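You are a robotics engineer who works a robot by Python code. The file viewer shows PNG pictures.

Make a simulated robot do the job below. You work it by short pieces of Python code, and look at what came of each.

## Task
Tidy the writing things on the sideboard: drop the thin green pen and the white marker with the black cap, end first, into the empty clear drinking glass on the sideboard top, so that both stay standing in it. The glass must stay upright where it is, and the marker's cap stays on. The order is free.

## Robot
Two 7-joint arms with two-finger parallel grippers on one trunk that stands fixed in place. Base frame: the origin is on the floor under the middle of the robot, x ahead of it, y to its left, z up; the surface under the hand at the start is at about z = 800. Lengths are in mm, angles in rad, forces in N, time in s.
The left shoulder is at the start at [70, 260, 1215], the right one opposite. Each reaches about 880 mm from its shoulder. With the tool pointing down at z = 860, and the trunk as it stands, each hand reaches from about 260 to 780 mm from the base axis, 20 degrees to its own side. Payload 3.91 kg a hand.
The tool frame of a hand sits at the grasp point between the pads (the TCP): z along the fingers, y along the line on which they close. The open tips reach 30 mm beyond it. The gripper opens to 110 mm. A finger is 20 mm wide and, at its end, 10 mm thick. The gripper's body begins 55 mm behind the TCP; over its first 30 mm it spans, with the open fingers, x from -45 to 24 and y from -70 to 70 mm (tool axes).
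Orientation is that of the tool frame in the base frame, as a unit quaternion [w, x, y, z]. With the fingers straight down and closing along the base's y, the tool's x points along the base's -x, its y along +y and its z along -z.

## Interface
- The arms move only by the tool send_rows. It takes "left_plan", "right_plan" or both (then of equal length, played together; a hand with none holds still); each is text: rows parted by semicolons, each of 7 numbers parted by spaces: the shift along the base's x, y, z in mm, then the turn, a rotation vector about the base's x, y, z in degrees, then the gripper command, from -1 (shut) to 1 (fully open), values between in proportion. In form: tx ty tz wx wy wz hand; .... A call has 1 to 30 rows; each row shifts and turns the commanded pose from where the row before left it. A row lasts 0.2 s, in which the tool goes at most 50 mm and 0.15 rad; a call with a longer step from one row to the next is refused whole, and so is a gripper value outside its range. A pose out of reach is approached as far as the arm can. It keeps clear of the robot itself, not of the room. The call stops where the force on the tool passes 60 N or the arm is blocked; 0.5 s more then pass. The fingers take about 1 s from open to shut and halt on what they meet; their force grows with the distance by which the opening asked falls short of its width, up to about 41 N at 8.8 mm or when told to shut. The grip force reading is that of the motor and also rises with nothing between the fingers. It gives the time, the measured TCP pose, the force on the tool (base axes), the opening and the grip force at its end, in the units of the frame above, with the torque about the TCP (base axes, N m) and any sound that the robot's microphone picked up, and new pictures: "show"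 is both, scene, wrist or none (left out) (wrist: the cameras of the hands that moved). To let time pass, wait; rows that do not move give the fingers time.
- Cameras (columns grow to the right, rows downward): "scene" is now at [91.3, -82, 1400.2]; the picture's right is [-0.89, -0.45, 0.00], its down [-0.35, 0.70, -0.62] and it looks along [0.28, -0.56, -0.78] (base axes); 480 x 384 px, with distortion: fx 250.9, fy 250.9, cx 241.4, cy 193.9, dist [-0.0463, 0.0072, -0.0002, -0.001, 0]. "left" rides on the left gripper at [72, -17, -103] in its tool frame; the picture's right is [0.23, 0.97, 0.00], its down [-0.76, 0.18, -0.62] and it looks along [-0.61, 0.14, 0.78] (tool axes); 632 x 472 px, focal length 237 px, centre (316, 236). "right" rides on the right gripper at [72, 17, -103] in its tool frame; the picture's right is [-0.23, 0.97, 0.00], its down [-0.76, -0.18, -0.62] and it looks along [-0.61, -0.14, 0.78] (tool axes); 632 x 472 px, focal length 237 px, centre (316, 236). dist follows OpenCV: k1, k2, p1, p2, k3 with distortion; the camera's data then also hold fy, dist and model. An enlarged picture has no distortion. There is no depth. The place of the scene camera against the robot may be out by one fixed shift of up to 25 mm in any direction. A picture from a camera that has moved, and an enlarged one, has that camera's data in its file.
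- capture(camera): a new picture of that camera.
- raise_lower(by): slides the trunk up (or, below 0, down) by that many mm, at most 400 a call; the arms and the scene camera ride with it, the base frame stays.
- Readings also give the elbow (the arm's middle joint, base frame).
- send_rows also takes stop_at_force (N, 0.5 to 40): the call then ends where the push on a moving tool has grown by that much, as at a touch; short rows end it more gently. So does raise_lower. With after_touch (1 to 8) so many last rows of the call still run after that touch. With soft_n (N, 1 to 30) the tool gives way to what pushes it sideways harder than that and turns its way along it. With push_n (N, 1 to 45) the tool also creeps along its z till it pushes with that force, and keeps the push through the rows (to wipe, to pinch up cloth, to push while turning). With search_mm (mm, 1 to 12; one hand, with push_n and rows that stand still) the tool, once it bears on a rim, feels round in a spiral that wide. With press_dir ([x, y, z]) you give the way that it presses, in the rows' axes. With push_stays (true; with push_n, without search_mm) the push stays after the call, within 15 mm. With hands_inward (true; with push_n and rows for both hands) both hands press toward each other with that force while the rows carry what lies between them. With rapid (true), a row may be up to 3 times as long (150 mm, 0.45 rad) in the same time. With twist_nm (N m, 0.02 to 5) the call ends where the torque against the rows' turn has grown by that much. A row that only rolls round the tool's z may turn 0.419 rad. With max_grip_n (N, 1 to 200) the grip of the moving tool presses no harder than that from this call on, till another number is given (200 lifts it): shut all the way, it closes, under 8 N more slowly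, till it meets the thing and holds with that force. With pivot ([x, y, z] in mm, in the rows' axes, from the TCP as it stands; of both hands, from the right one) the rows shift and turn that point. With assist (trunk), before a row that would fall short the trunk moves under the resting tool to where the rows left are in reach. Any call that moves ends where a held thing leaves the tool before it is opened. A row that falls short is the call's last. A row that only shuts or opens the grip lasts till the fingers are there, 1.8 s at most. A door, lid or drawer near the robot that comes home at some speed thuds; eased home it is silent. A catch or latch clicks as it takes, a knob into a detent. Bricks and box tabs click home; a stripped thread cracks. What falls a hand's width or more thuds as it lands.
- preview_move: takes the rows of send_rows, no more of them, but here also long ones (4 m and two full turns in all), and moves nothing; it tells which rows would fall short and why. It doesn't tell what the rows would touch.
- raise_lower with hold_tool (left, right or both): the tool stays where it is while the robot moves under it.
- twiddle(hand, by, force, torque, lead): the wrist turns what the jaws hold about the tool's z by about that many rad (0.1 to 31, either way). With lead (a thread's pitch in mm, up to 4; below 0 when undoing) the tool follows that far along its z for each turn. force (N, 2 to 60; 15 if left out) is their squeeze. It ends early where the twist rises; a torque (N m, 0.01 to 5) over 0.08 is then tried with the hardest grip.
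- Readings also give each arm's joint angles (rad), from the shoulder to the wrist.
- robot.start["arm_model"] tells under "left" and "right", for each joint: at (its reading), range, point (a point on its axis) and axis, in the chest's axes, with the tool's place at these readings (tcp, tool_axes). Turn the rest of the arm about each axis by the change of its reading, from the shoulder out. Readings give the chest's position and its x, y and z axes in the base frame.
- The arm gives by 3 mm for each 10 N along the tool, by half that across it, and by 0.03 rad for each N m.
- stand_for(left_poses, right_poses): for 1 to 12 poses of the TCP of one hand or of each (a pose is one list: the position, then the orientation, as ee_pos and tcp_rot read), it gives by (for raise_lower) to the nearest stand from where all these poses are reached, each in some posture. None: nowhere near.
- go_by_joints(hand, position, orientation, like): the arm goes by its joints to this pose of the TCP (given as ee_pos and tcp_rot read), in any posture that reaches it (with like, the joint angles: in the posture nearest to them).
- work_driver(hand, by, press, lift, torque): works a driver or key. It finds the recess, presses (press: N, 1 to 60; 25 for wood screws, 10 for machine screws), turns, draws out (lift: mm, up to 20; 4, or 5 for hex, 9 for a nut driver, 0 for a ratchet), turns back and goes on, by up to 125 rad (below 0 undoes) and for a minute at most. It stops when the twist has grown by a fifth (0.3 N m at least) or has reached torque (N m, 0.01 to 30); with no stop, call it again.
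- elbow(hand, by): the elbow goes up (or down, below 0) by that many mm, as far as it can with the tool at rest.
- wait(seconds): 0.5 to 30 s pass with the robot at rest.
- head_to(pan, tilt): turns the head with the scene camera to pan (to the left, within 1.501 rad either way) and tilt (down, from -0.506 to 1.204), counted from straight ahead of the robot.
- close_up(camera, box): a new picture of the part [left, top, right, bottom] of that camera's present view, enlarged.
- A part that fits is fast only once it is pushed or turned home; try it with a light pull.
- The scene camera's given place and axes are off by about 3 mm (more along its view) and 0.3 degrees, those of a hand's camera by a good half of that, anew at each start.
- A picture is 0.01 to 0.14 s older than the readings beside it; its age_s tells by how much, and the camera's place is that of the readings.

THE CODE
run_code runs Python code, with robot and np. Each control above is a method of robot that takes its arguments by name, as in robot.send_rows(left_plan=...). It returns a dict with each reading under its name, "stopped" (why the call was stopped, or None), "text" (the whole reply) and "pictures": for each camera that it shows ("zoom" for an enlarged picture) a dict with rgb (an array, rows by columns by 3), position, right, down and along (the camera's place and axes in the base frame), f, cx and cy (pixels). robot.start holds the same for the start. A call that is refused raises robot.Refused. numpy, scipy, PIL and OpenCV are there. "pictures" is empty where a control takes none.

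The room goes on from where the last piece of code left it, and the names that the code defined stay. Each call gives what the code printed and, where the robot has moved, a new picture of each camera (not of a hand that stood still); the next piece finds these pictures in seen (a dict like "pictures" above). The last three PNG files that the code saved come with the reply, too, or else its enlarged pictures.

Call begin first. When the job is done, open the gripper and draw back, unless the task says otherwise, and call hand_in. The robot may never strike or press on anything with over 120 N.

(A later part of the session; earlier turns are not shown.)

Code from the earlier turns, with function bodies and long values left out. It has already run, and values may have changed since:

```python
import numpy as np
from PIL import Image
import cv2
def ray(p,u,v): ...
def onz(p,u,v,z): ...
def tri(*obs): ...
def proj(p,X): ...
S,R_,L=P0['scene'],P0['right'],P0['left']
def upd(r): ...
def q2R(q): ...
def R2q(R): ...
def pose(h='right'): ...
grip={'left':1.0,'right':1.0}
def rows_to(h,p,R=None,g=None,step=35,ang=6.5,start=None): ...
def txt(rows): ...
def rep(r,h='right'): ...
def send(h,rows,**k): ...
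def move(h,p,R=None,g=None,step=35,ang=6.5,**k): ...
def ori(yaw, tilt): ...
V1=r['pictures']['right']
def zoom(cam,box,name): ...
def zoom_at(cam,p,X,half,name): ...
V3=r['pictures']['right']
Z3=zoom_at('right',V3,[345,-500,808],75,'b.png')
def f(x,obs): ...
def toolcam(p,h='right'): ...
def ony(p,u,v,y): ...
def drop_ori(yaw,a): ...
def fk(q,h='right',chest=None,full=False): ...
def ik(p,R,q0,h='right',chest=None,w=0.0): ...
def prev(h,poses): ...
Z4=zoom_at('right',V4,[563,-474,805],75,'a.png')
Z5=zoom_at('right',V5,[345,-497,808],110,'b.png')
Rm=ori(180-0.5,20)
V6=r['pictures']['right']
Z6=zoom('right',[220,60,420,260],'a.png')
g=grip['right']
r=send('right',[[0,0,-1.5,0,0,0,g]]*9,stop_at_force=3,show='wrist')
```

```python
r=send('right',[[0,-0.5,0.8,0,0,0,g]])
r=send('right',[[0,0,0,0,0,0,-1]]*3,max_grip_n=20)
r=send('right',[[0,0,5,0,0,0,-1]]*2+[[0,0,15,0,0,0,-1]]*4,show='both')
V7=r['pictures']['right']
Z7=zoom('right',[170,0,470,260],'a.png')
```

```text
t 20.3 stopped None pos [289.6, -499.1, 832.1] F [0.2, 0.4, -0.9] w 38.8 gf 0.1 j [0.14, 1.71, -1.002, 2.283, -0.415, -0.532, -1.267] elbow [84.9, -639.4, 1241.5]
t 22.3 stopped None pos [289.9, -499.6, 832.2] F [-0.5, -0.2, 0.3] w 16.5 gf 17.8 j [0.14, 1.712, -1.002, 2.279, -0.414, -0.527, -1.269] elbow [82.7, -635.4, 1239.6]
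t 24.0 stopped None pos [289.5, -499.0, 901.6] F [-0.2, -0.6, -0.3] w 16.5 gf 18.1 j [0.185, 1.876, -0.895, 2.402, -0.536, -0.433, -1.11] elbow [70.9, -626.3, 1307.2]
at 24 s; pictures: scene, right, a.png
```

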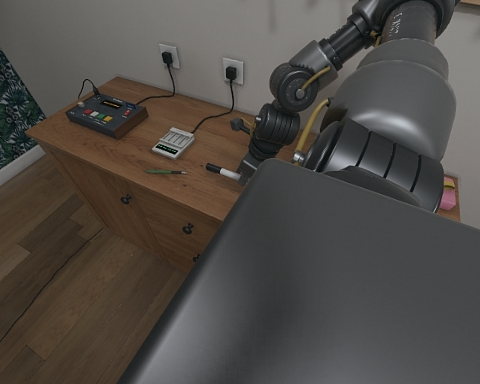

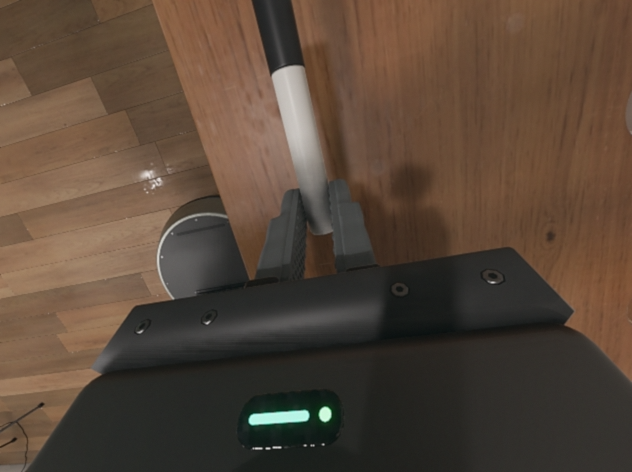

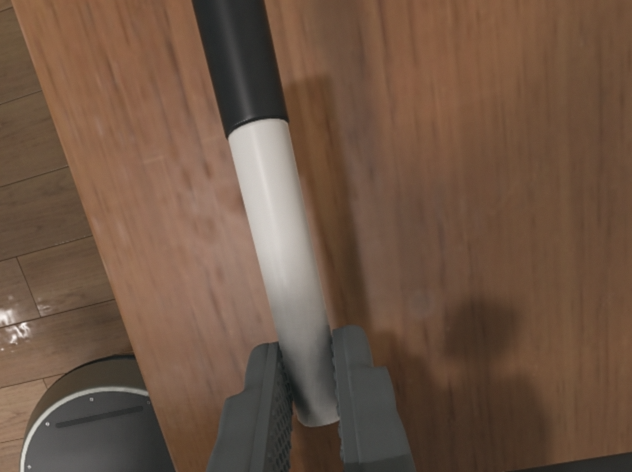

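```python
Pg=np.array([289.9,-499.6,832.2]);Rg=pose()[1]
mk_low=Rg.inv().apply(np.array([417,-500.7,808.8])-Pg);mk_top=Rg.inv().apply(np.array([281,-499.6,808.5])-Pg)
print(mk_low,mk_top)
print('back edge',onz(V1,110,72,800),onz(V1,175,250,800),onz(V3,45,180,800),onz(V3,112,340,800))
print('socket',tri((R_,120,277),(S,231,73)))
print('jar',onz(V1,175,68,800))
G=np.array([308.3,-770.4,813.])
def hori(h,b): return ori(h,-(90-b))
def tcp_for(low_tool,X,R): return np.array(X)-R.apply(low_tool)
h=-40;hv=np.array([np.cos(np.radians(h)),np.sin(np.radians(h)),0])
for b in (25,35,42):
    R=hori(h,b);print(b,R.apply([0,0,100]),R.apply(mk_low-mk_top),tcp_for(mk_low,G-hv*15+[0,0,4],R))
Rd=hori(h,30)
pa=tcp_for(mk_low,G+[0,0,125],Rd);print(pa)
path=[([340,-520,1050],Rm),([340,-520,1050],ori(180,0)),([340,-520,1050],ori(90,0)),([340,-520,1050],ori(0,0)),([340,-520,1050],ori(-40,0)),([340,-630,1070],Rd),(pa,Rd),(tcp_for(mk_low,G+[0,0,40],Rd),Rd),(tcp_for(mk_low,G-hv*15,hori(h,42)),hori(h,42))]
print(prev('right',path))
```

```text
[111.5   0.3  65.3] [-16.4   0.   19.2]
back edge [ 100.5 -894.6  800. ] [ 369.7 -893.3  800. ] [ 326.4 -896.8  800. ] [ 587.4 -906.5  800. ]
socket (array([ 524.2, -856.9,  979.6]), array([1.4, 1.4]))
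jar [ 119.6 -798.3  800. ]
25 [ 69.4 -58.3 -42.3] [  -9.3    8.1 -135.4] [ 287.4 -753.2  945.7]
35 [ 62.8 -52.7 -57.4] [ -27.2   23.1 -131.2] [ 304.6 -767.7  945.8]
42 [ 56.9 -47.8 -66.9] [ -39.2   33.2 -125.9] [ 316.6 -777.7  943.6]
[ 307.5 -770.1 1067.2]
every row is in reach
at 24 s; pictures: scene
```

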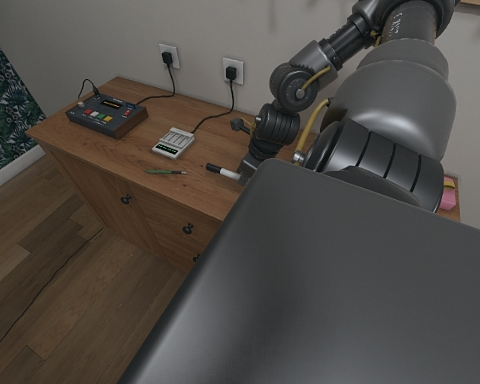

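```python
for p,R in path[:2]: r=move('right',p,R)
for p,R in path[2:5]: r=move('right',p,R,ang=12)
r=move('right',*path[5],step=25,ang=5,show='both')
V8=r['pictures']['right']
```

```text
t 25.5 stopped stopped in row 5 (right hand): the held thing left the tool; the commanded pose is now the measured one pos [331.1, -517.7, 1018.2] F [0.8, -0.2, -0.2] w 7.1 gf 0.2 j [0.216, 2.1, -0.56, 2.381, -0.723, -0.073, -0.897] elbow [59.1, -592.4, 1390.6]
>> heard: thud
t 26.9 stopped None pos [338.5, -518.0, 1050.3] F [0.5, 0.1, -0.1] w 0.0 gf 0.7 j [-0.14, 2.255, -0.199, 2.187, -0.878, 0.354, -0.841] elbow [132.6, -557.3, 1442.6]
t 29.1 stopped None pos [339.4, -521.2, 1051.0] F [-0.3, -0.6, -0.1] w 0.0 gf 0.4 j [-0.143, 2.218, -0.162, 2.173, -0.934, 0.354, 0.709] elbow [134.5, -566.8, 1431.4]
t 31.1 stopped None pos [340.2, -519.0, 1049.1] F [0.1, 0.6, 0.0] w 0.0 gf 0.7 j [-0.138, 2.161, -0.096, 2.176, -1.023, 0.333, 2.283] elbow [129.1, -577.7, 1417.6]
t 32.4 stopped None pos [341.1, -520.0, 1050.1] F [-0.2, -0.1, -0.4] w 0.0 gf 0.2 j [-0.136, 2.15, -0.087, 2.169, -1.044, 0.339, 2.972] elbow [128.1, -578.1, 1414.3]
t 35.5 stopped None pos [339.8, -630.8, 1068.9] F [0.0, 0.9, 0.6] w 0.0 gf 1.1 j [0.855, 2.042, -1.185, 2.433, -0.55, -0.913, 2.414] elbow [-30.2, -610.6, 1320.0]
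at 36 s; pictures: scene, right
```

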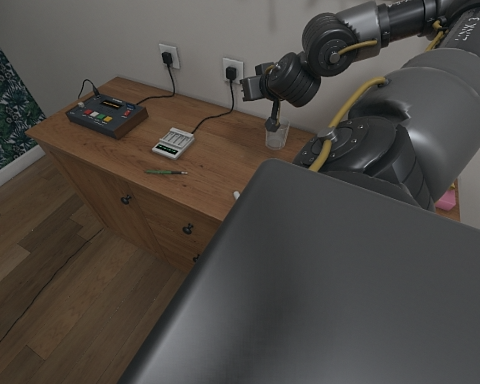

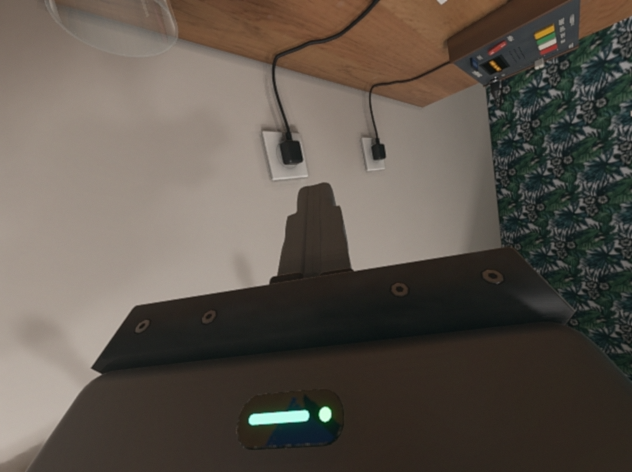

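```python
class Stop(Exception):pass
def mv(*a,**k):
    r=move(*a,**k)
    if r['stopped']: raise Stop(r['stopped'])
    return r
r=mv('right',[340,-530,1050],ori(0,0),g=0.0)
r=mv('right',[400,-520,1020],ori(0,25),g=1.0,show='both')
V9=r['pictures']['right']
```

```text
t 38.3 stopped None pos [338.3, -528.8, 1051.2] F [0.1, -0.3, -0.2] w 54.5 gf 0.1 j [-0.099, 2.084, -0.058, 2.15, -1.14, 0.335, 2.238] elbow [118.4, -590.2, 1395.3]
t 40.3 stopped None pos [401.3, -520.9, 1019.5] F [-0.2, -0.3, 0.3] w 109.6 gf 0.1 j [-0.789, 2.435, 0.168, 1.682, -1.124, 0.752, 2.096] elbow [298.3, -500.0, 1397.7]
at 40 s; pictures: scene, right
```

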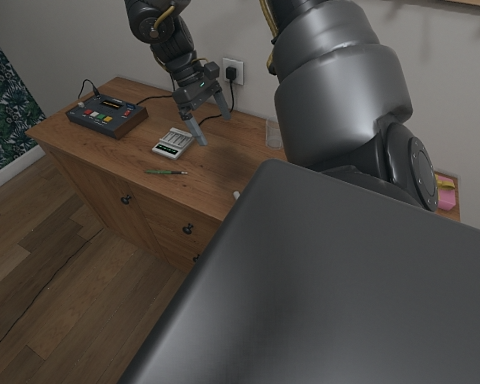

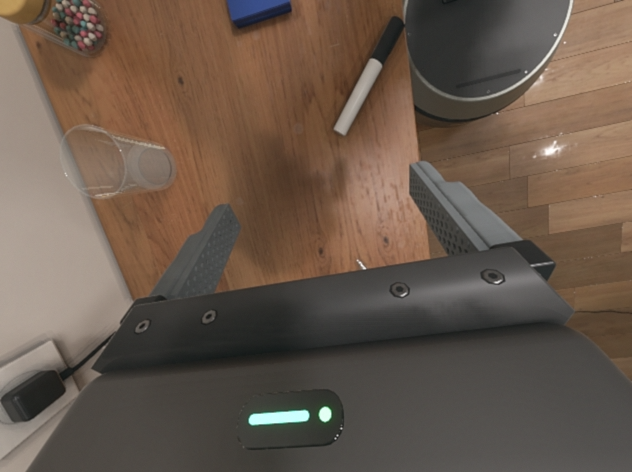

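```python
Z9=zoom('right',[270,0,470,150],'a.png')
print(onz(V9,340,131,808.5),onz(V9,375,62,808.5),onz(V9,397,20,808.5))
print('edge',onz(V9,408,50,800),onz(V9,418,150,800))
print('box',onz(V9,236,27,800),onz(V9,291,11,800))
r=mv('right',[350,-490,960],ori(0,25),g=0.0,show='both')
V10=r['pictures']['right']
Z10=zoom_at('right',V10,[280,-480,808],90,'b.png')
```

```text
[ 322.7 -493.6  808.5] [ 255.2 -438.2  808.5] [ 218.9 -407.4  808.5]
edge [ 249. -396.  800.] [ 367.1 -396.7  800. ]
box [ 171.6 -599.5  800. ] [ 173.3 -527.1  800. ]
t 41.5 stopped None pos [350.9, -488.6, 961.2] F [-0.4, -0.7, 0.2] w 84.8 gf 0.1 j [-0.831, 2.316, 0.223, 1.934, -1.045, 0.527, 2.314] elbow [287.6, -533.9, 1370.3]
at 42 s; pictures: scene, right, a.png, b.png
```

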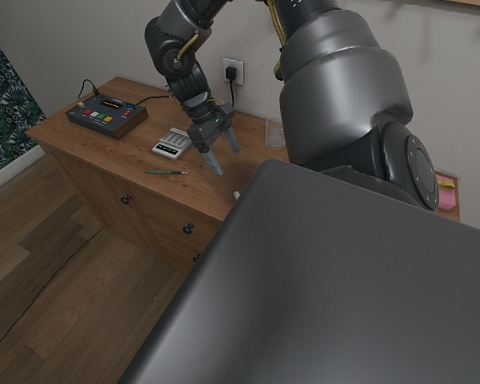

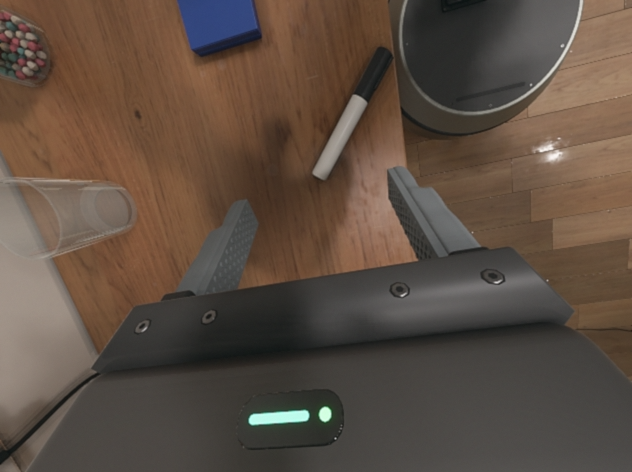

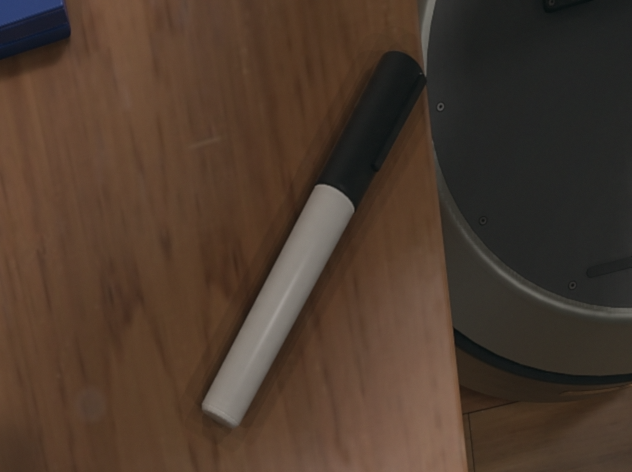

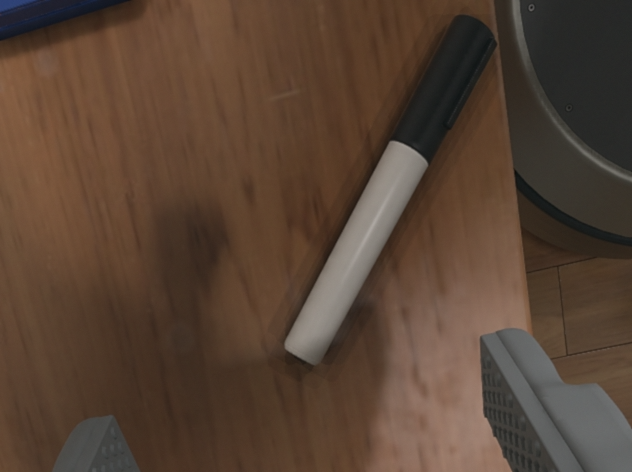

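```python
we=onz(Z10,302,352,808.5);jt=onz(Z10,407,155,808.5);ce=onz(Z10,474,29,808.5);print(we,jt,ce)
d=(jt-we);d/=np.linalg.norm(d);yaw=np.degrees(np.arctan2(-d[1],-d[0]));print(yaw)
a=7
Rm=ori(yaw,a)
gp=we+d*50
def tcp_pick(gp,R,z):
    zt=R.apply([0,0,1]);return gp-zt*((gp[2]-z)/zt[2])
pp=tcp_pick(gp,Rm,831.5);print(pp)
Rd=hori(-45,25)
print(prev('right',[(pp+[0,0,60],Rm),(pp,Rm),(pp+[0,0,30],Rm),([320,-600,870],Rm),([320,-600,960],Rm),([320,-650,1010],Rd),([308,-770,1030],Rd),([308,-770,920],Rd)]))
```

```text
[ 323.4 -495.5  808.5] [ 257.6 -439.6  808.5] [ 221.  -408.5  808.5]
-40.39405429747698
[ 287.5 -464.9  831.5]
right hand would fall short: row 1 (row 1: joint 7 at its end (1 is at the shoulder); short by 9.0 mm and 0.07 rad; another posture of the arm reaches the last pose; with assist the robot looks for a place from which the rows are in reach)
at 42 s; pictures: scene, right
```

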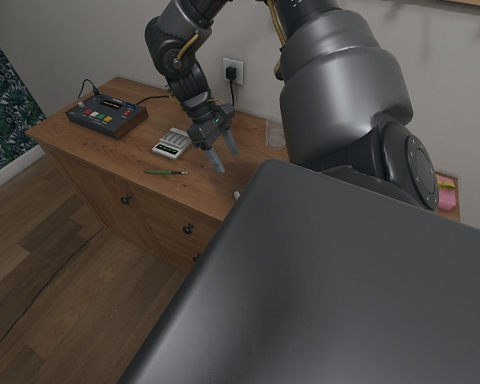

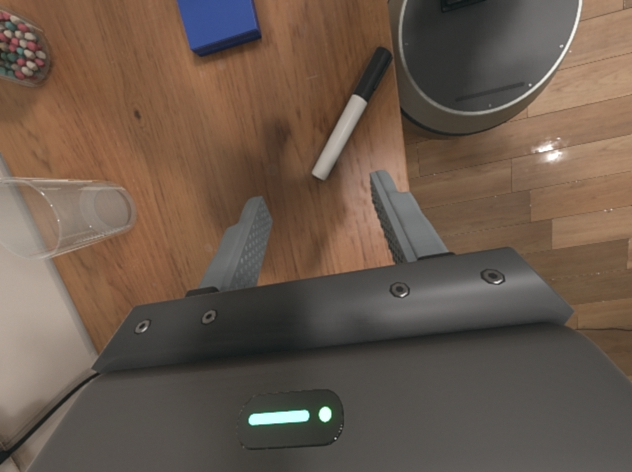

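```python
for q0 in ([-0.8,2.3,0.2,1.9,-1,0.5,2.8],[0,1.8,-0.8,2.3,-0.4,-0.3,2.6],[0.8,1.5,-1.2,2.3,-0.8,-0.5,2.6]):
  for z in (0,60):
    q,e,mg=ik(pp+[0,0,z],Rm,np.array(q0),w=1.0)
    print(' '.join('%.2f'%x for x in q),'err %.1f mg %.2f'%(e,mg),'elbow',fk(q,full=True)[2][3])
print(prev('right',[(pp+[0,0,70],ori(-15,a)),(pp+[0,0,40],ori(-30,a)),(pp+[0,0,30],Rm),(pp,Rm),(pp+[0,0,30],Rm),([320,-600,870],Rm),([320,-600,960],Rm),([320,-650,1010],Rd),([308,-770,1030],Rd),([308,-770,920],Rd)]))
```

```text
-1.07 1.88 0.35 2.17 -0.88 -0.14 3.00 err 0.1 mg 0.00 elbow [ 193.7 -617.3 1249.6]
-1.15 1.67 0.84 2.25 -1.30 -0.03 3.00 err 7.5 mg 0.00 elbow [ 134.9 -634.1 1221.7]
-1.07 1.88 0.35 2.17 -0.88 -0.14 3.00 err 0.1 mg 0.00 elbow [ 193.7 -617.3 1249.6]
-1.15 1.67 0.84 2.25 -1.30 -0.03 3.00 err 7.5 mg 0.00 elbow [ 134.9 -634.1 1221.7]
1.22 1.42 -1.69 2.16 -1.23 -0.17 2.97 err 0.0 mg 0.03 elbow [ 149.6 -629.8 1182.3]
0.80 1.47 -0.99 2.25 -1.47 -0.03 3.00 err 7.0 mg 0.00 elbow [ 126.2 -634.2 1183.8]
every row is in reach
at 42 s; pictures: scene
```

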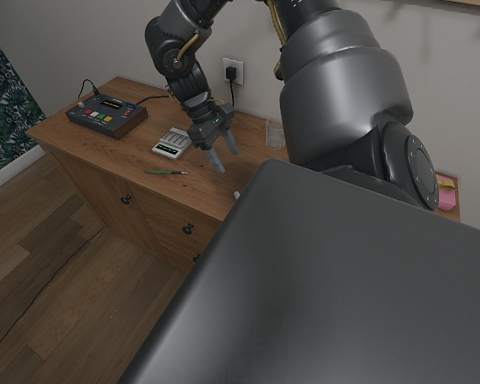

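```python
for dz in (0,60,120):
    c=[0,0,1215+dz]
    for name,p,R in [('pick',pp,Rm),('pick+40',pp+[0,0,40],Rm),('mid',[320,-600,870],Rm),('mid2',[320,-640,990],hori(-45,50)),('above',[308,-770,1010],Rd),('in',[308,-770,915],Rd)]:
        q,e,mg=ik(np.array(p,float),R,np.array([-0.3,1.9,-0.3,2,-0.5,-0.2,2.6]),chest=c,w=1.0)
        print(dz,name,' '.join('%.2f'%x for x in q),'err %.1f mg %.2f'%(e,mg),'elbow',fk(q,chest=c,full=True)[2][3])
```

```text
0 pick -1.06 1.89 0.34 2.17 -0.86 -0.14 3.00 err 0.1 mg 0.00 elbow [ 195.2 -616.4 1251.5]
0 pick+40 -1.15 1.71 0.74 2.23 -1.20 -0.08 3.00 err 4.3 mg 0.00 elbow [ 146.6 -631.5 1224.3]
0 mid -0.64 1.86 -0.02 1.78 -0.93 0.20 2.61 err 0.0 mg 0.40 elbow [ 158.3 -622.8 1282.7]
0 mid2 0.54 1.97 -1.01 2.29 -0.74 -0.65 2.69 err 0.0 mg 0.22 elbow [  20.7 -618.3 1330.2]
0 above 0.48 2.02 -1.53 2.01 0.46 -0.69 2.00 err 0.0 mg 0.51 elbow [   8.7 -614.5 1336. ]
0 in 0.11 1.78 -1.46 1.84 0.79 -0.76 1.94 err 0.0 mg 0.67 elbow [  67.9 -636.3 1263.9]
60 pick 0.90 1.35 -1.52 2.03 -1.10 -0.26 2.86 err 0.0 mg 0.14 elbow [ 158.4 -622.7 1207.5]
60 pick+40 1.11 1.40 -1.63 2.12 -1.18 -0.21 2.93 err 0.0 mg 0.07 elbow [ 153.1 -627.7 1231.9]
60 mid -1.00 1.91 0.10 1.70 -0.70 0.18 2.63 err 0.0 mg 0.16 elbow [ 194.1 -615.9 1318.9]
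60 mid2 0.55 1.87 -1.20 2.23 -0.54 -0.77 2.54 err 0.0 mg 0.29 elbow [  35.8 -630.1 1351.8]
60 above 0.22 1.87 -1.50 1.91 0.71 -0.74 1.96 err 0.0 mg 0.60 elbow [  54.5 -630.5 1355.8]
60 in -0.04 1.62 -1.34 1.70 0.84 -0.76 1.91 err 0.0 mg 0.62 elbow [  76.4 -639.3 1264.8]
120 pick 0.59 1.26 -1.29 1.86 -1.04 -0.32 2.72 err 0.0 mg 0.28 elbow [ 157.3 -611.  1220.5]
120 pick+40 0.80 1.33 -1.46 1.98 -1.07 -0.28 2.82 err 0.0 mg 0.18 elbow [ 159.7 -619.5 1253.5]
120 mid 0.83 1.37 -1.43 1.51 -1.07 -0.01 2.38 err 0.0 mg 0.40 elbow [ 151.2 -624.3 1267. ]
120 mid2 0.43 1.76 -1.29 2.13 -0.26 -0.83 2.39 err 0.0 mg 0.38 elbow [  59.7 -637.  1377.2]
120 above 0.04 1.72 -1.41 1.78 0.82 -0.76 1.92 err 0.0 mg 0.65 elbow [  73.6 -638.7 1359.8]
120 in -0.16 1.46 -1.19 1.53 0.83 -0.71 1.87 err 0.0 mg 0.63 elbow [  69.5 -632.4 1262.1]
at 42 s; pictures: none, as the robot has not moved
```

```python
r=upd(robot.raise_lower(by=120));rep(r)
print(prev('right',[(pp+[0,0,70],ori(-15,a)),(pp+[0,0,45],Rm),(pp,Rm),(pp+[0,0,30],Rm),([320,-600,870],Rm),([320,-600,960],Rm),([320,-650,1010],Rd),([308,-770,1030],Rd),([308,-770,920],Rd)]))
r=mv('right',pp+[0,0,80],ori(-15,a),g=-0.25,max_grip_n=200)
r=mv('right',pp+[0,0,40],Rm,step=15,ang=5,show='both')
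V11=r['pictures']['right']
Z11=zoom('right',[170,30,470,260],'a.png')
print(proj(Z11,we),proj(Z11,jt),proj(Z11,ce))
```

```text
t 44.5 stopped None pos [351.4, -489.9, 1080.3] F [0.6, -0.8, -0.9] w 54.6 gf 0.1 j [-0.822, 2.321, 0.22, 1.934, -1.047, 0.536, 2.311] elbow [282.4, -532.2, 1486.2]
right hand would fall short: row 1, 2, 3, 4, 5 (row 1: joint 1 at its end (1 is at the shoulder); short by 17.0 mm and 0.035 rad; another posture of the arm reaches the last pose; with assist the robot looks for a place from which the rows are in reach)
t 46.9 stopped None pos [291.0, -462.4, 918.2] F [-0.7, 1.3, -0.3] w 41.6 gf 0.0 j [-1.147, 2.257, -0.016, 2.129, -0.379, -0.161, 2.66] elbow [304.7, -554.4, 1401.4]
>> right hand out of reach, approached as far as the arm can: row 6 (row 6: joint 1 at its end (1 is at the shoulder); short by 5.0 mm and 0.0 rad)
t 48.2 stopped None pos [289.6, -465.4, 915.8] F [0.0, 0.0, 0.0] w 41.6 gf 0.1 j [-1.148, 2.251, -0.017, 2.126, -0.377, -0.159, 2.665] elbow [297.8, -554.3, 1404.6]
>> right hand out of reach, approached as far as the arm can: row 1 (row 1: joint 1 at its end (1 is at the shoulder); short by 8.0 mm and 0.052 rad)
[295.9 367.3] [336.3 177.3] [367.9  28.6]
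at 48 s; pictures: scene, right, left, a.png
```

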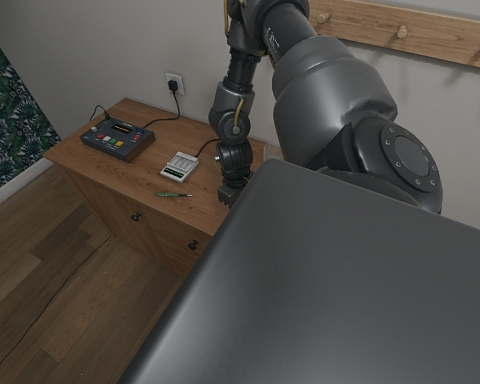

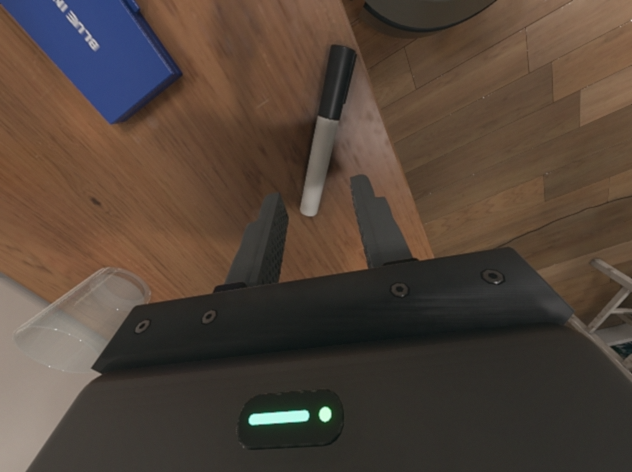

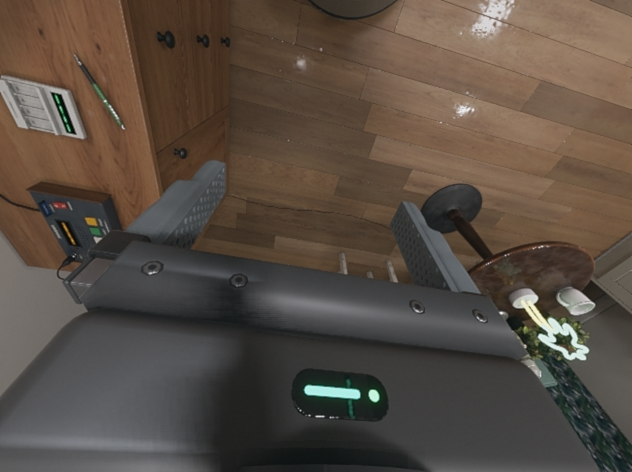

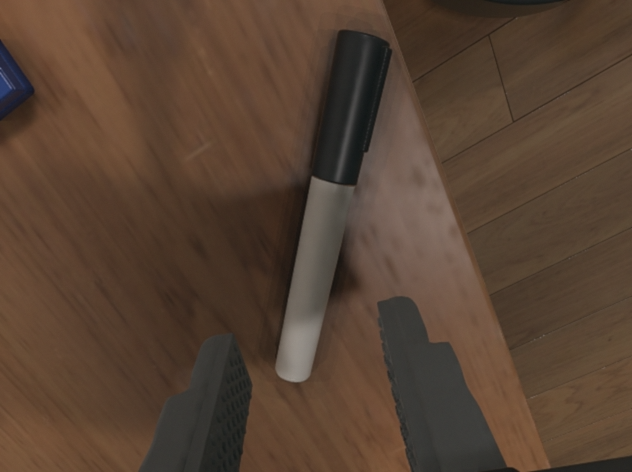

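```python
P,R=pose()
r=mv('right',[330,-520,1000],ori(-15,0))
pt=np.array([330,-520,990.]);Rt=ori(-20,-10)
q,e,mg=ik(pt,Rt,np.array([0.8,1.4,-1.4,2.1,-1,-0.3,2.6]),w=0.2);print(q*100,e,mg)
r=upd(robot.go_by_joints(hand='right',position=list(pt),orientation=[float(x) for x in R2q(Rt)],like=[float(x) for x in q]));rep(r)
print(prev('right',[(pp+[0,0,70],ori(-25,a)),(pp+[0,0,40],Rm),(pp,Rm),(pp+[0,0,30],Rm),([320,-600,870],Rm),([320,-600,960],Rm),([320,-650,1010],Rd),([308,-770,1030],Rd),([308,-770,920],Rd)]))
```

```text
t 49.4 stopped None pos [328.7, -519.8, 1002.4] F [0.3, 0.3, 0.2] w 41.6 gf 0.1 j [-0.717, 2.213, -0.241, 2.126, -0.443, -0.03, 2.548] elbow [237.9, -564.8, 1479.5]
[  88.7  154.5 -121.4  217.9 -120.2  -33.9  249.7] 0.00047884374449326577 0.2639634686733592
t 53.0 stopped None pos [330.2, -519.9, 990.7] F [-0.1, -0.1, 0.3] w 41.6 gf 0.0 j [0.468, 1.532, -0.792, 2.173, -1.213, -0.353, 2.492] elbow [107.2, -638.0, 1316.8]
every row is in reach
at 53 s; pictures: scene, right
```

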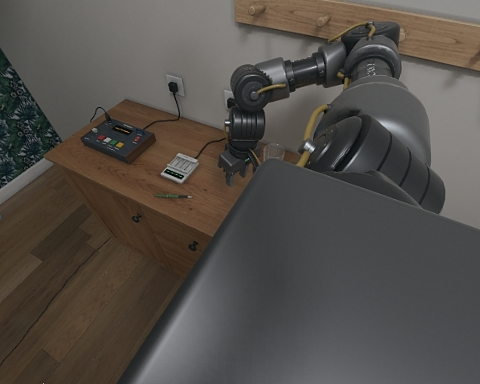

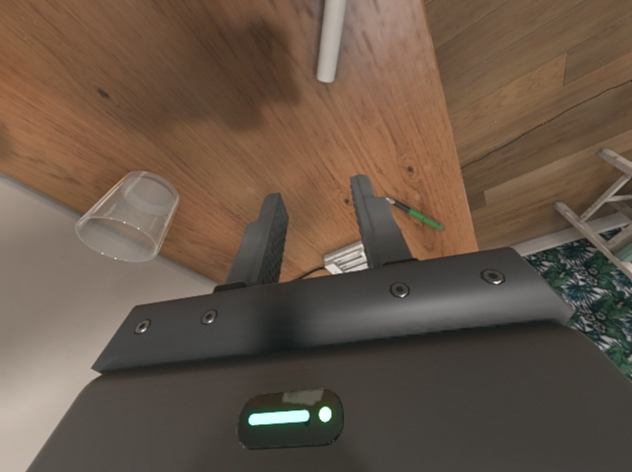

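```python
r=mv('right',pp+[0,0,70],ori(-25,a),step=25,ang=5)
r=mv('right',pp+[0,0,40],Rm,step=15,ang=5)
r=mv('right',pp+[0,0,22],Rm,step=8,ang=5,show='both')
V11=r['pictures']['right']
Z11=zoom('right',[170,30,470,260],'a.png')
print(proj(Z11,we),proj(Z11,jt),proj(Z11,ce))
```

```text
t 54.4 stopped None pos [286.6, -462.8, 899.0] F [0.2, -0.1, 1.4] w 41.6 gf 0.0 j [0.473, 1.302, -0.944, 2.033, -1.325, -0.307, 2.606] elbow [141.5, -617.0, 1239.2]
t 55.7 stopped None pos [289.2, -465.8, 873.2] F [-0.4, -0.6, 0.0] w 41.6 gf 0.1 j [0.412, 1.283, -0.944, 1.955, -1.234, -0.321, 2.784] elbow [138.8, -613.1, 1224.8]
t 56.8 stopped None pos [286.1, -468.2, 853.4] F [-0.1, 0.0, 0.0] w 41.6 gf 0.0 j [0.375, 1.26, -0.956, 1.904, -1.171, -0.339, 2.726] elbow [138.5, -611.7, 1216.9]
[342.1 444.8] [286.4 207.9] [237.6   0.8]
at 57 s; pictures: scene, right, a.png
```

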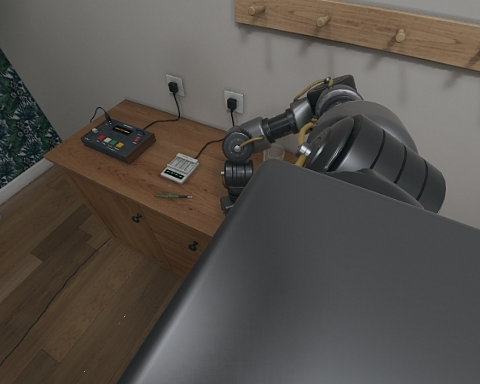

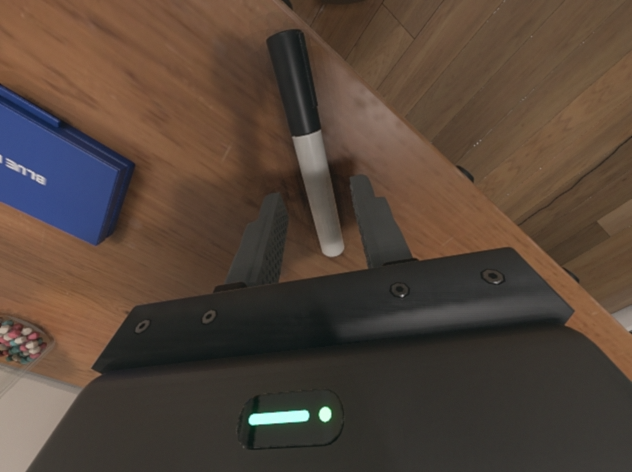

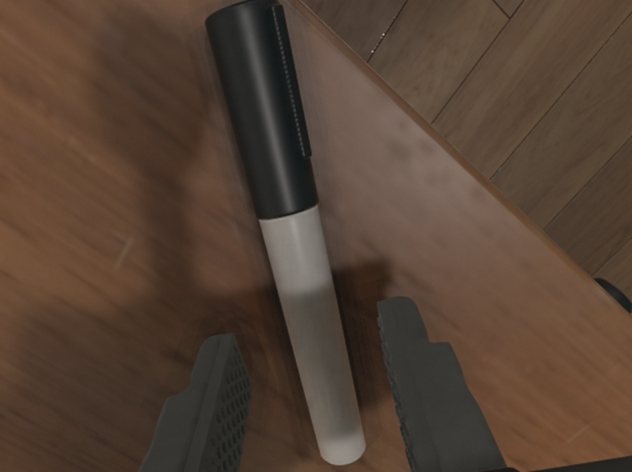

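```python
we=onz(Z11,343,447,808.5);jt=onz(Z11,288,211,808.5);print(we,jt)
d=(jt-we);d/=np.linalg.norm(d);print(np.degrees(np.arctan2(-d[1],-d[0])))
gp=we+d*50;pp=tcp_pick(gp,Rm,831.5);print(pp)
r=mv('right',pp+[0,0,9],Rm,step=5)
P,R=pose();print('marker in tool',R.inv().apply(we-P),R.inv().apply(jt-P))
g=grip['right']
r=send('right',[[0,0,-1.5,0,0,0,g]]*9,stop_at_force=3,show='wrist')
P,R=pose();print('marker in tool',R.inv().apply(we-P),R.inv().apply(jt-P))
V12=r['pictures']['right']
Z12=zoom('right',[170,30,470,280],'a.png')
```

```text
[ 324.3 -496.1  808.5] [ 258.5 -440.   808.5]
-40.44510479261881
[ 288.4 -465.5  831.5]
t 57.7 stopped None pos [288.1, -464.8, 840.1] F [0.5, -0.2, -0.2] w 41.6 gf 0.0 j [0.368, 1.234, -0.963, 1.869, -1.155, -0.353, 2.704] elbow [141.4, -610.8, 1205.1]
marker in tool [-51.3  -0.4  25.5] [34.5 -0.4 36.1]
t 60.0 stopped stopped in row 9 (right hand): the force on the tool changed by as much as was asked; the commanded pose now lies on the row's line, as far along as the tool got pos [288.0, -463.5, 831.8] F [0.6, 0.2, 0.8] w 41.6 gf 0.1 j [0.358, 1.216, -0.969, 1.843, -1.14, -0.363, 2.684] elbow [141.2, -604.3, 1201.9]
marker in tool [-51.2  -1.3  17.1] [34.6 -1.3 27.7]
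at 60 s; pictures: scene, right, a.png
```

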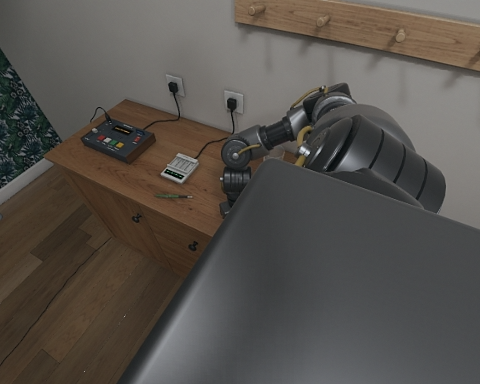

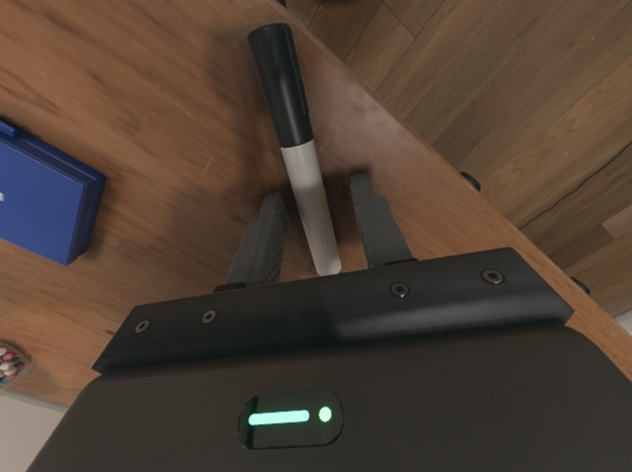

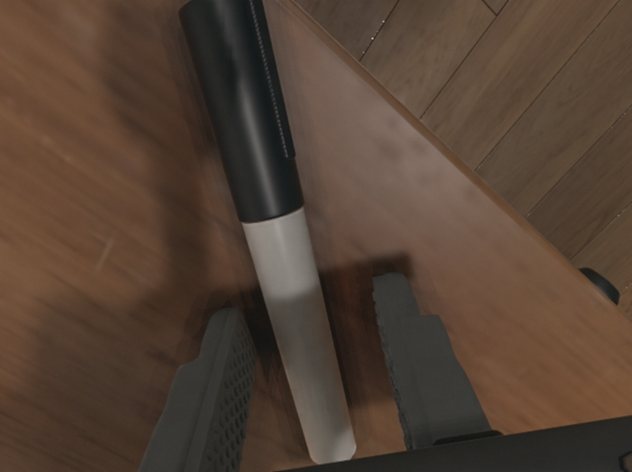

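```python
dy=R.apply([0,-1.3,0])
r=send('right',[[dy[0],dy[1],0.2,0,0,0,-0.45],[0,0,0,0,0,0,-0.6],[0,0,0,0,0,0,-0.6]])
r=send('right',[[0,0,0,0,0,0,-1]]*3,max_grip_n=35)
Pg,Rg=pose()
Za=zoom('right',[200,10,420,280],'a.png')
r=send('right',[[0,0,3,0,0,0,-1]]*5)
r=upd(robot.wait(seconds=4));rep(r)
Zb=zoom('right',[200,10,420,280],'b.png')
```

```text
t 60.9 stopped None pos [286.7, -464.8, 830.4] F [-1.0, 0.4, 1.1] w 21.4 gf 0.1 j [0.354, 1.22, -0.967, 1.843, -1.134, -0.36, 2.681] elbow [137.9, -609.0, 1203.2]
t 62.3 stopped None pos [286.7, -464.7, 830.4] F [0.6, 0.1, 0.1] w 15.9 gf 31.7 j [0.354, 1.22, -0.967, 1.843, -1.136, -0.36, 2.681] elbow [137.9, -609.0, 1203.2]
t 63.7 stopped None pos [287.3, -464.2, 845.5] F [-0.8, -0.1, 0.3] w 15.9 gf 30.9 j [0.37, 1.243, -0.955, 1.887, -1.169, -0.349, 2.719] elbow [138.4, -608.7, 1210.6]
t 67.7 stopped None pos [287.2, -464.2, 845.4] F [0.6, -0.1, 0.5] w 15.9 gf 31.4 j [0.37, 1.243, -0.956, 1.887, -1.169, -0.349, 2.719] elbow [138.4, -608.7, 1210.6]
at 68 s; pictures: scene, right, a.png, b.png
```

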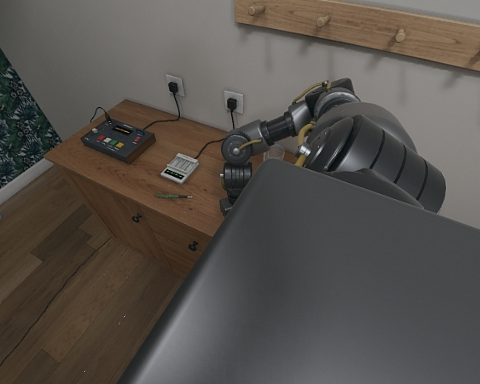

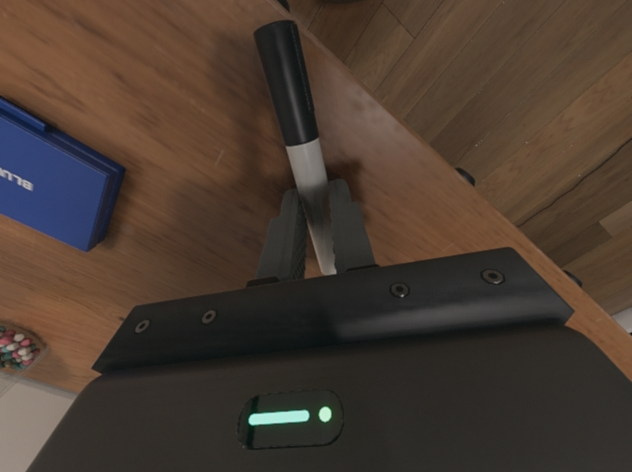

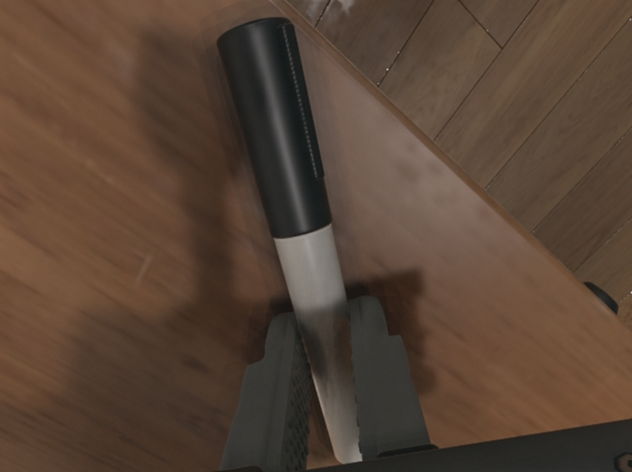

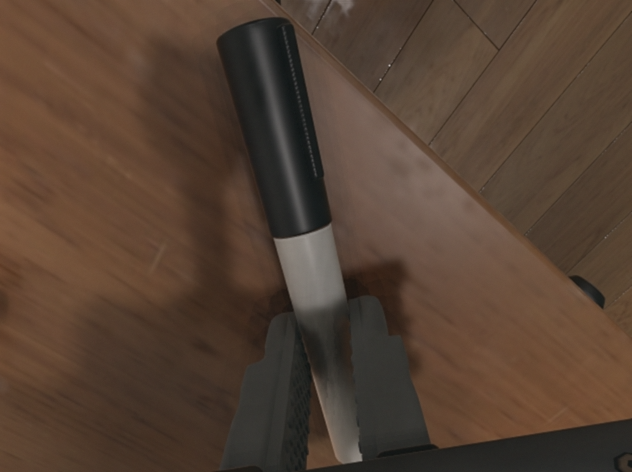

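```python
mk_low=Rg.inv().apply(we+d*135.5-Pg);mk_top=Rg.inv().apply(we-Pg);mk_low[1]=0;mk_top[1]=0;print(mk_low,mk_top)
def smooth(h,p,R=None,vmax=10,amax=3,g=None):
    p0,R0=pose(h)
    if R is None:R=R0
    if g is None:g=grip[h]
    dp=np.array(p,float)-p0;rv=np.degrees((R*R0.inv()).as_rotvec())
    n=int(max(1,np.ceil(np.linalg.norm(dp)/vmax),np.ceil(np.linalg.norm(rv)/amax)))
    w=np.array([1/3,2/3]+[1]*max(n-2,0)+[2/3,1/3]);w/=w.sum()
    return [list(dp*x)+list(rv*x)+[g] for x in w]
def sm(h,p,R=None,vmax=10,amax=3,g=None,**k):
    r=send(h,smooth(h,p,R,vmax,amax,g),**k)
    if r['stopped']: raise Stop(r['stopped'])
    return r
r=sm('right',[335,-590,865],Rm)
R1=hori(-45,55)
print(prev('right',[([345,-620,930],R1),([345,-630,1000],hori(-45,20)),([300,-762,1015],hori(-45,20)),([300,-762,915],hori(-45,25))]))
r=sm('right',[345,-620,930],R1,show='both')
Zc=zoom('right',[200,10,420,280],'a.png')
```

```text
[83.2  0.  32.4] [-51.3   0.   15.7]
t 71.4 stopped None pos [334.6, -589.5, 865.0] F [-0.2, 0.5, 0.1] w 15.9 gf 30.9 j [0.482, 1.283, -0.908, 1.456, -1.223, -0.129, 2.321] elbow [150.6, -615.0, 1231.4]
every row is in reach
t 74.9 stopped None pos [344.4, -621.0, 929.4] F [0.3, 0.1, -1.6] w 15.9 gf 31.9 j [0.188, 1.574, -1.0, 1.991, -0.412, -0.812, 2.44] elbow [92.3, -636.4, 1321.2]
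at 75 s; pictures: scene, right, a.png
```

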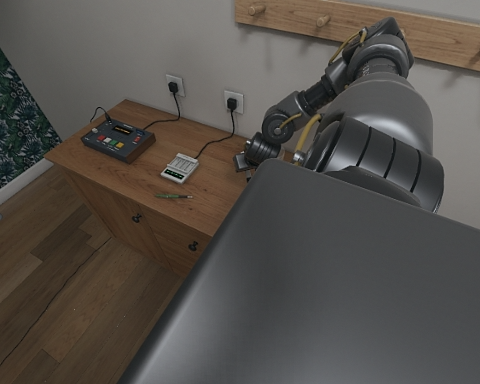

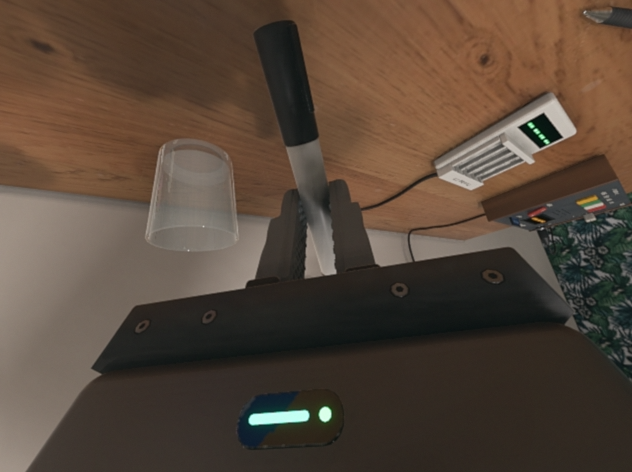

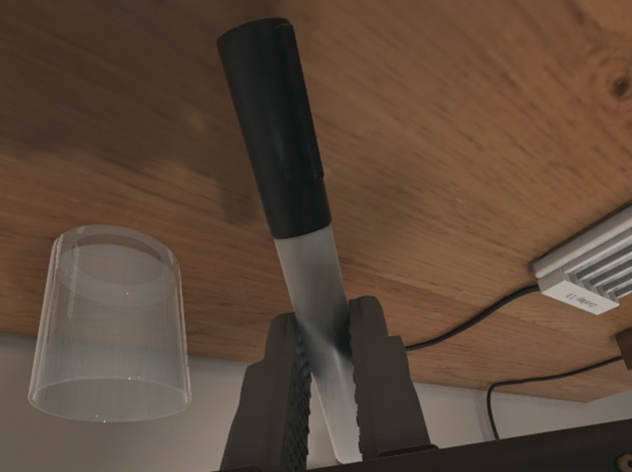

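```python
h=-45;hv=np.array([np.cos(np.radians(h)),np.sin(np.radians(h)),0]);lv=np.array([-hv[1],hv[0],0])
Rd=hori(h,28)
r=sm('right',[335,-650,1015],Rd)
pa=tcp_for(mk_low,G-hv*10+[0,0,112],Rd);print(pa)
r=sm('right',pa,Rd,show='both')
V13=r['pictures']['right']
def overlay(p,name,pts=(),circ=(),scale=1):
    im=np.ascontiguousarray(p['rgb']).copy()
    for c,rad in circ:
        for t in np.linspace(0,2*np.pi,36,endpoint=False):
            X=np.array(c)+rad*np.array([np.cos(t),np.sin(t),0])
            if (X-p['position'])@p['along']>5:
                u,v=proj(p,X);cv2.circle(im,(int(round(u)),int(round(v))),1,(0,255,0),-1)
    for X in pts:
        u,v=proj(p,X);cv2.circle(im,(int(round(u)),int(round(v))),3,(255,0,0),-1)
    Image.fromarray(im).save(name)
P,R=pose()
circ=[([308.3,-770.4,892.3],39.6),([308.3,-770.4,813],31)]
overlay(V13,'a.png',[P+R.apply(mk_low)],circ);print(P+R.apply(mk_low))
```

```text
t 77.7 stopped None pos [335.4, -650.7, 1016.3] F [0.5, 0.9, -0.4] w 15.9 gf 31.2 j [-0.012, 1.609, -1.257, 2.129, 1.073, -1.037, 1.424] elbow [79.5, -636.2, 1320.6]
[ 308.6 -770.7 1013.7]
t 81.1 stopped None pos [309.7, -771.0, 1012.0] F [-0.2, 0.6, -0.5] w 15.9 gf 31.1 j [-0.051, 1.747, -1.314, 1.794, 0.731, -0.745, 2.007] elbow [78.9, -637.1, 1374.9]
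[ 302.9 -763.6  923.3]
at 81 s; pictures: scene, right, a.png
```

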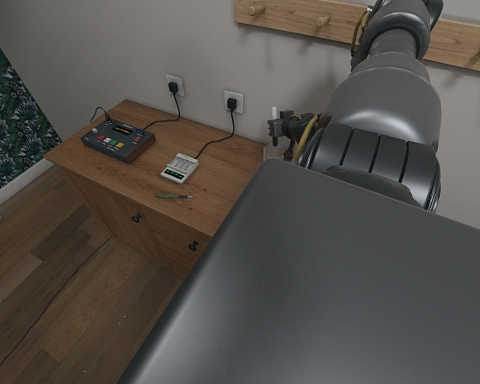

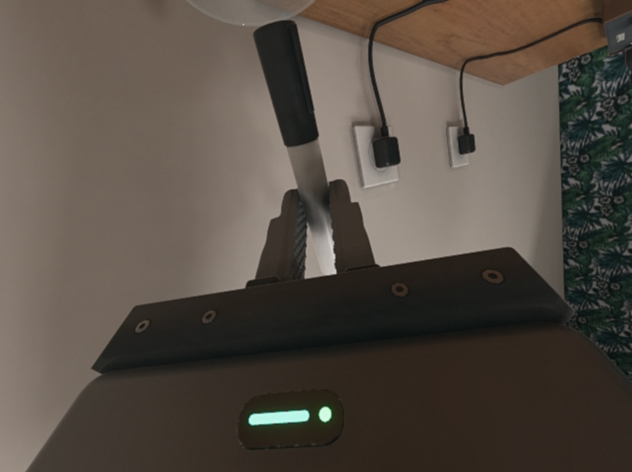

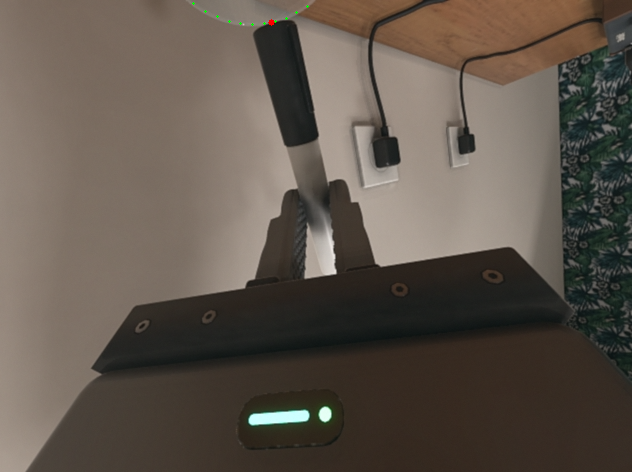

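```python
r=sm('right',tcp_for(mk_low,G-hv*12+[0,0,40],Rd),Rd,vmax=5,stop_at_force=3,show='both')
V14=r['pictures']['right'];P,R=pose()
overlay(V14,'a.png',[P+R.apply(mk_low)],circ);print(P+R.apply(mk_low))
```

```text
t 85.0 stopped None pos [305.8, -769.1, 942.9] F [0.4, 0.1, 0.0] w 15.9 gf 32.1 j [-0.058, 1.557, -1.312, 1.628, 0.773, -0.726, 1.943] elbow [79.3, -639.0, 1304.8]
[ 298.8 -761.6  854.2]
at 85 s; pictures: scene, right, a.png
```

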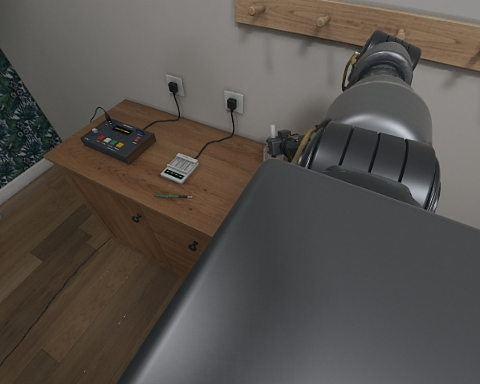

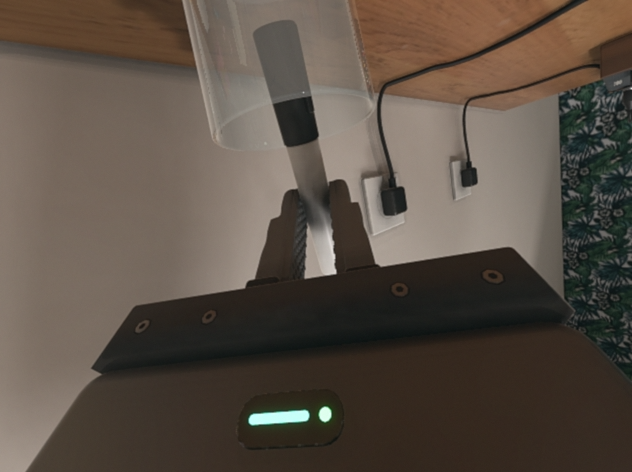

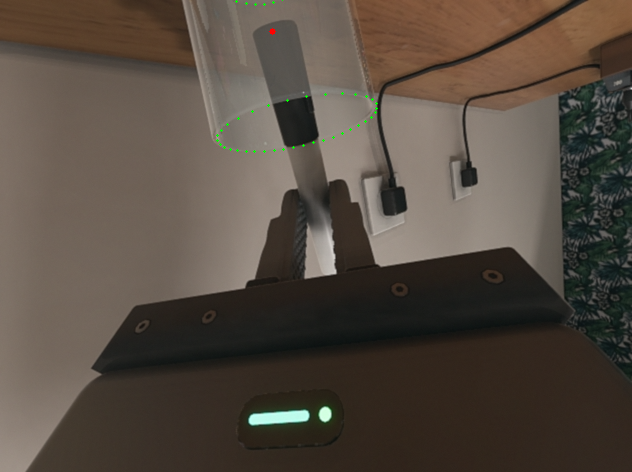

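```python
r=sm('right',tcp_for(mk_low,G-hv*15+[0,0,8],Rd),Rd,vmax=3,stop_at_force=2.5,show='both')
V15=r['pictures']['right'];P,R=pose()
overlay(V15,'a.png',[P+R.apply(mk_low)],circ);X=P+R.apply(mk_low);print(X,(X-G)@hv,(X-G)@lv)
Zd=zoom('right',[180,0,440,280],'b.png')
```

```text
t 88.1 stopped None pos [304.2, -764.9, 908.0] F [-0.8, -0.2, -1.0] w 15.9 gf 31.1 j [-0.058, 1.468, -1.306, 1.539, 0.775, -0.71, 1.92] elbow [72.9, -632.5, 1270.0]
[ 296.7 -758.   819.3] -16.965224253740327 0.5133748631751102
at 88 s; pictures: scene, right, a.png, b.png
```

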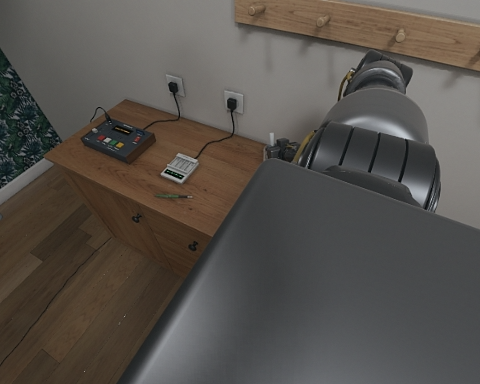

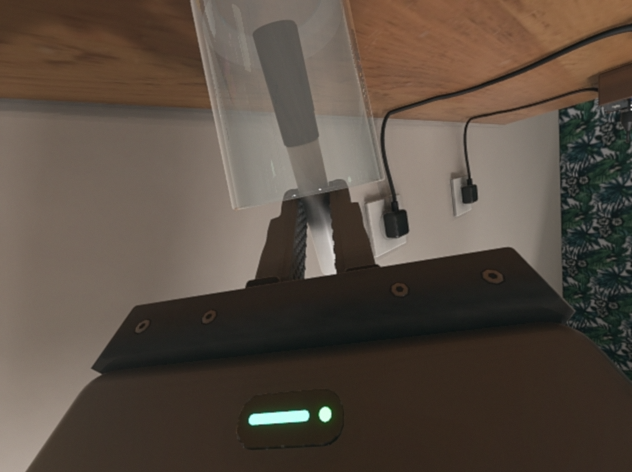

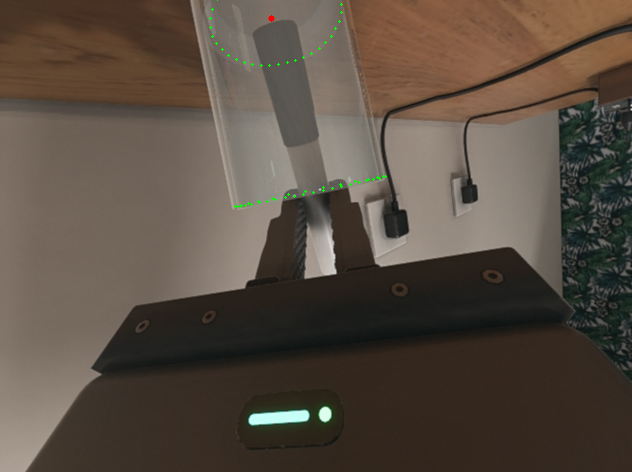

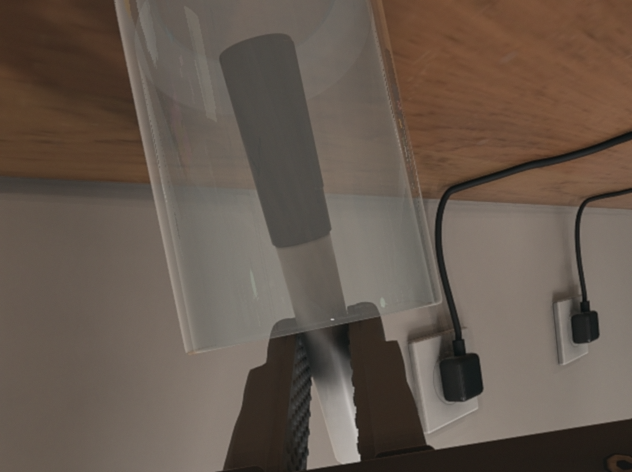

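```python
r=send('right',[[0,0,0,0,0,0,-0.58]]*5,show='both')
r=upd(robot.wait(seconds=1.0));rep(r)
Zd=zoom('right',[180,0,440,280],'b.png')
```

```text
t 89.8 stopped None pos [304.0, -765.8, 909.5] F [0.3, 0.1, 0.1] w 23.2 gf 0.0 j [-0.058, 1.47, -1.306, 1.541, 0.773, -0.71, 1.922] elbow [75.3, -631.4, 1270.5]
t 90.8 stopped None pos [304.0, -765.8, 909.5] F [-0.6, 0.7, -0.2] w 23.2 gf 0.0 j [-0.058, 1.47, -1.306, 1.541, 0.773, -0.71, 1.922] elbow [75.3, -631.4, 1270.5]
at 91 s; pictures: scene, right, b.png
```

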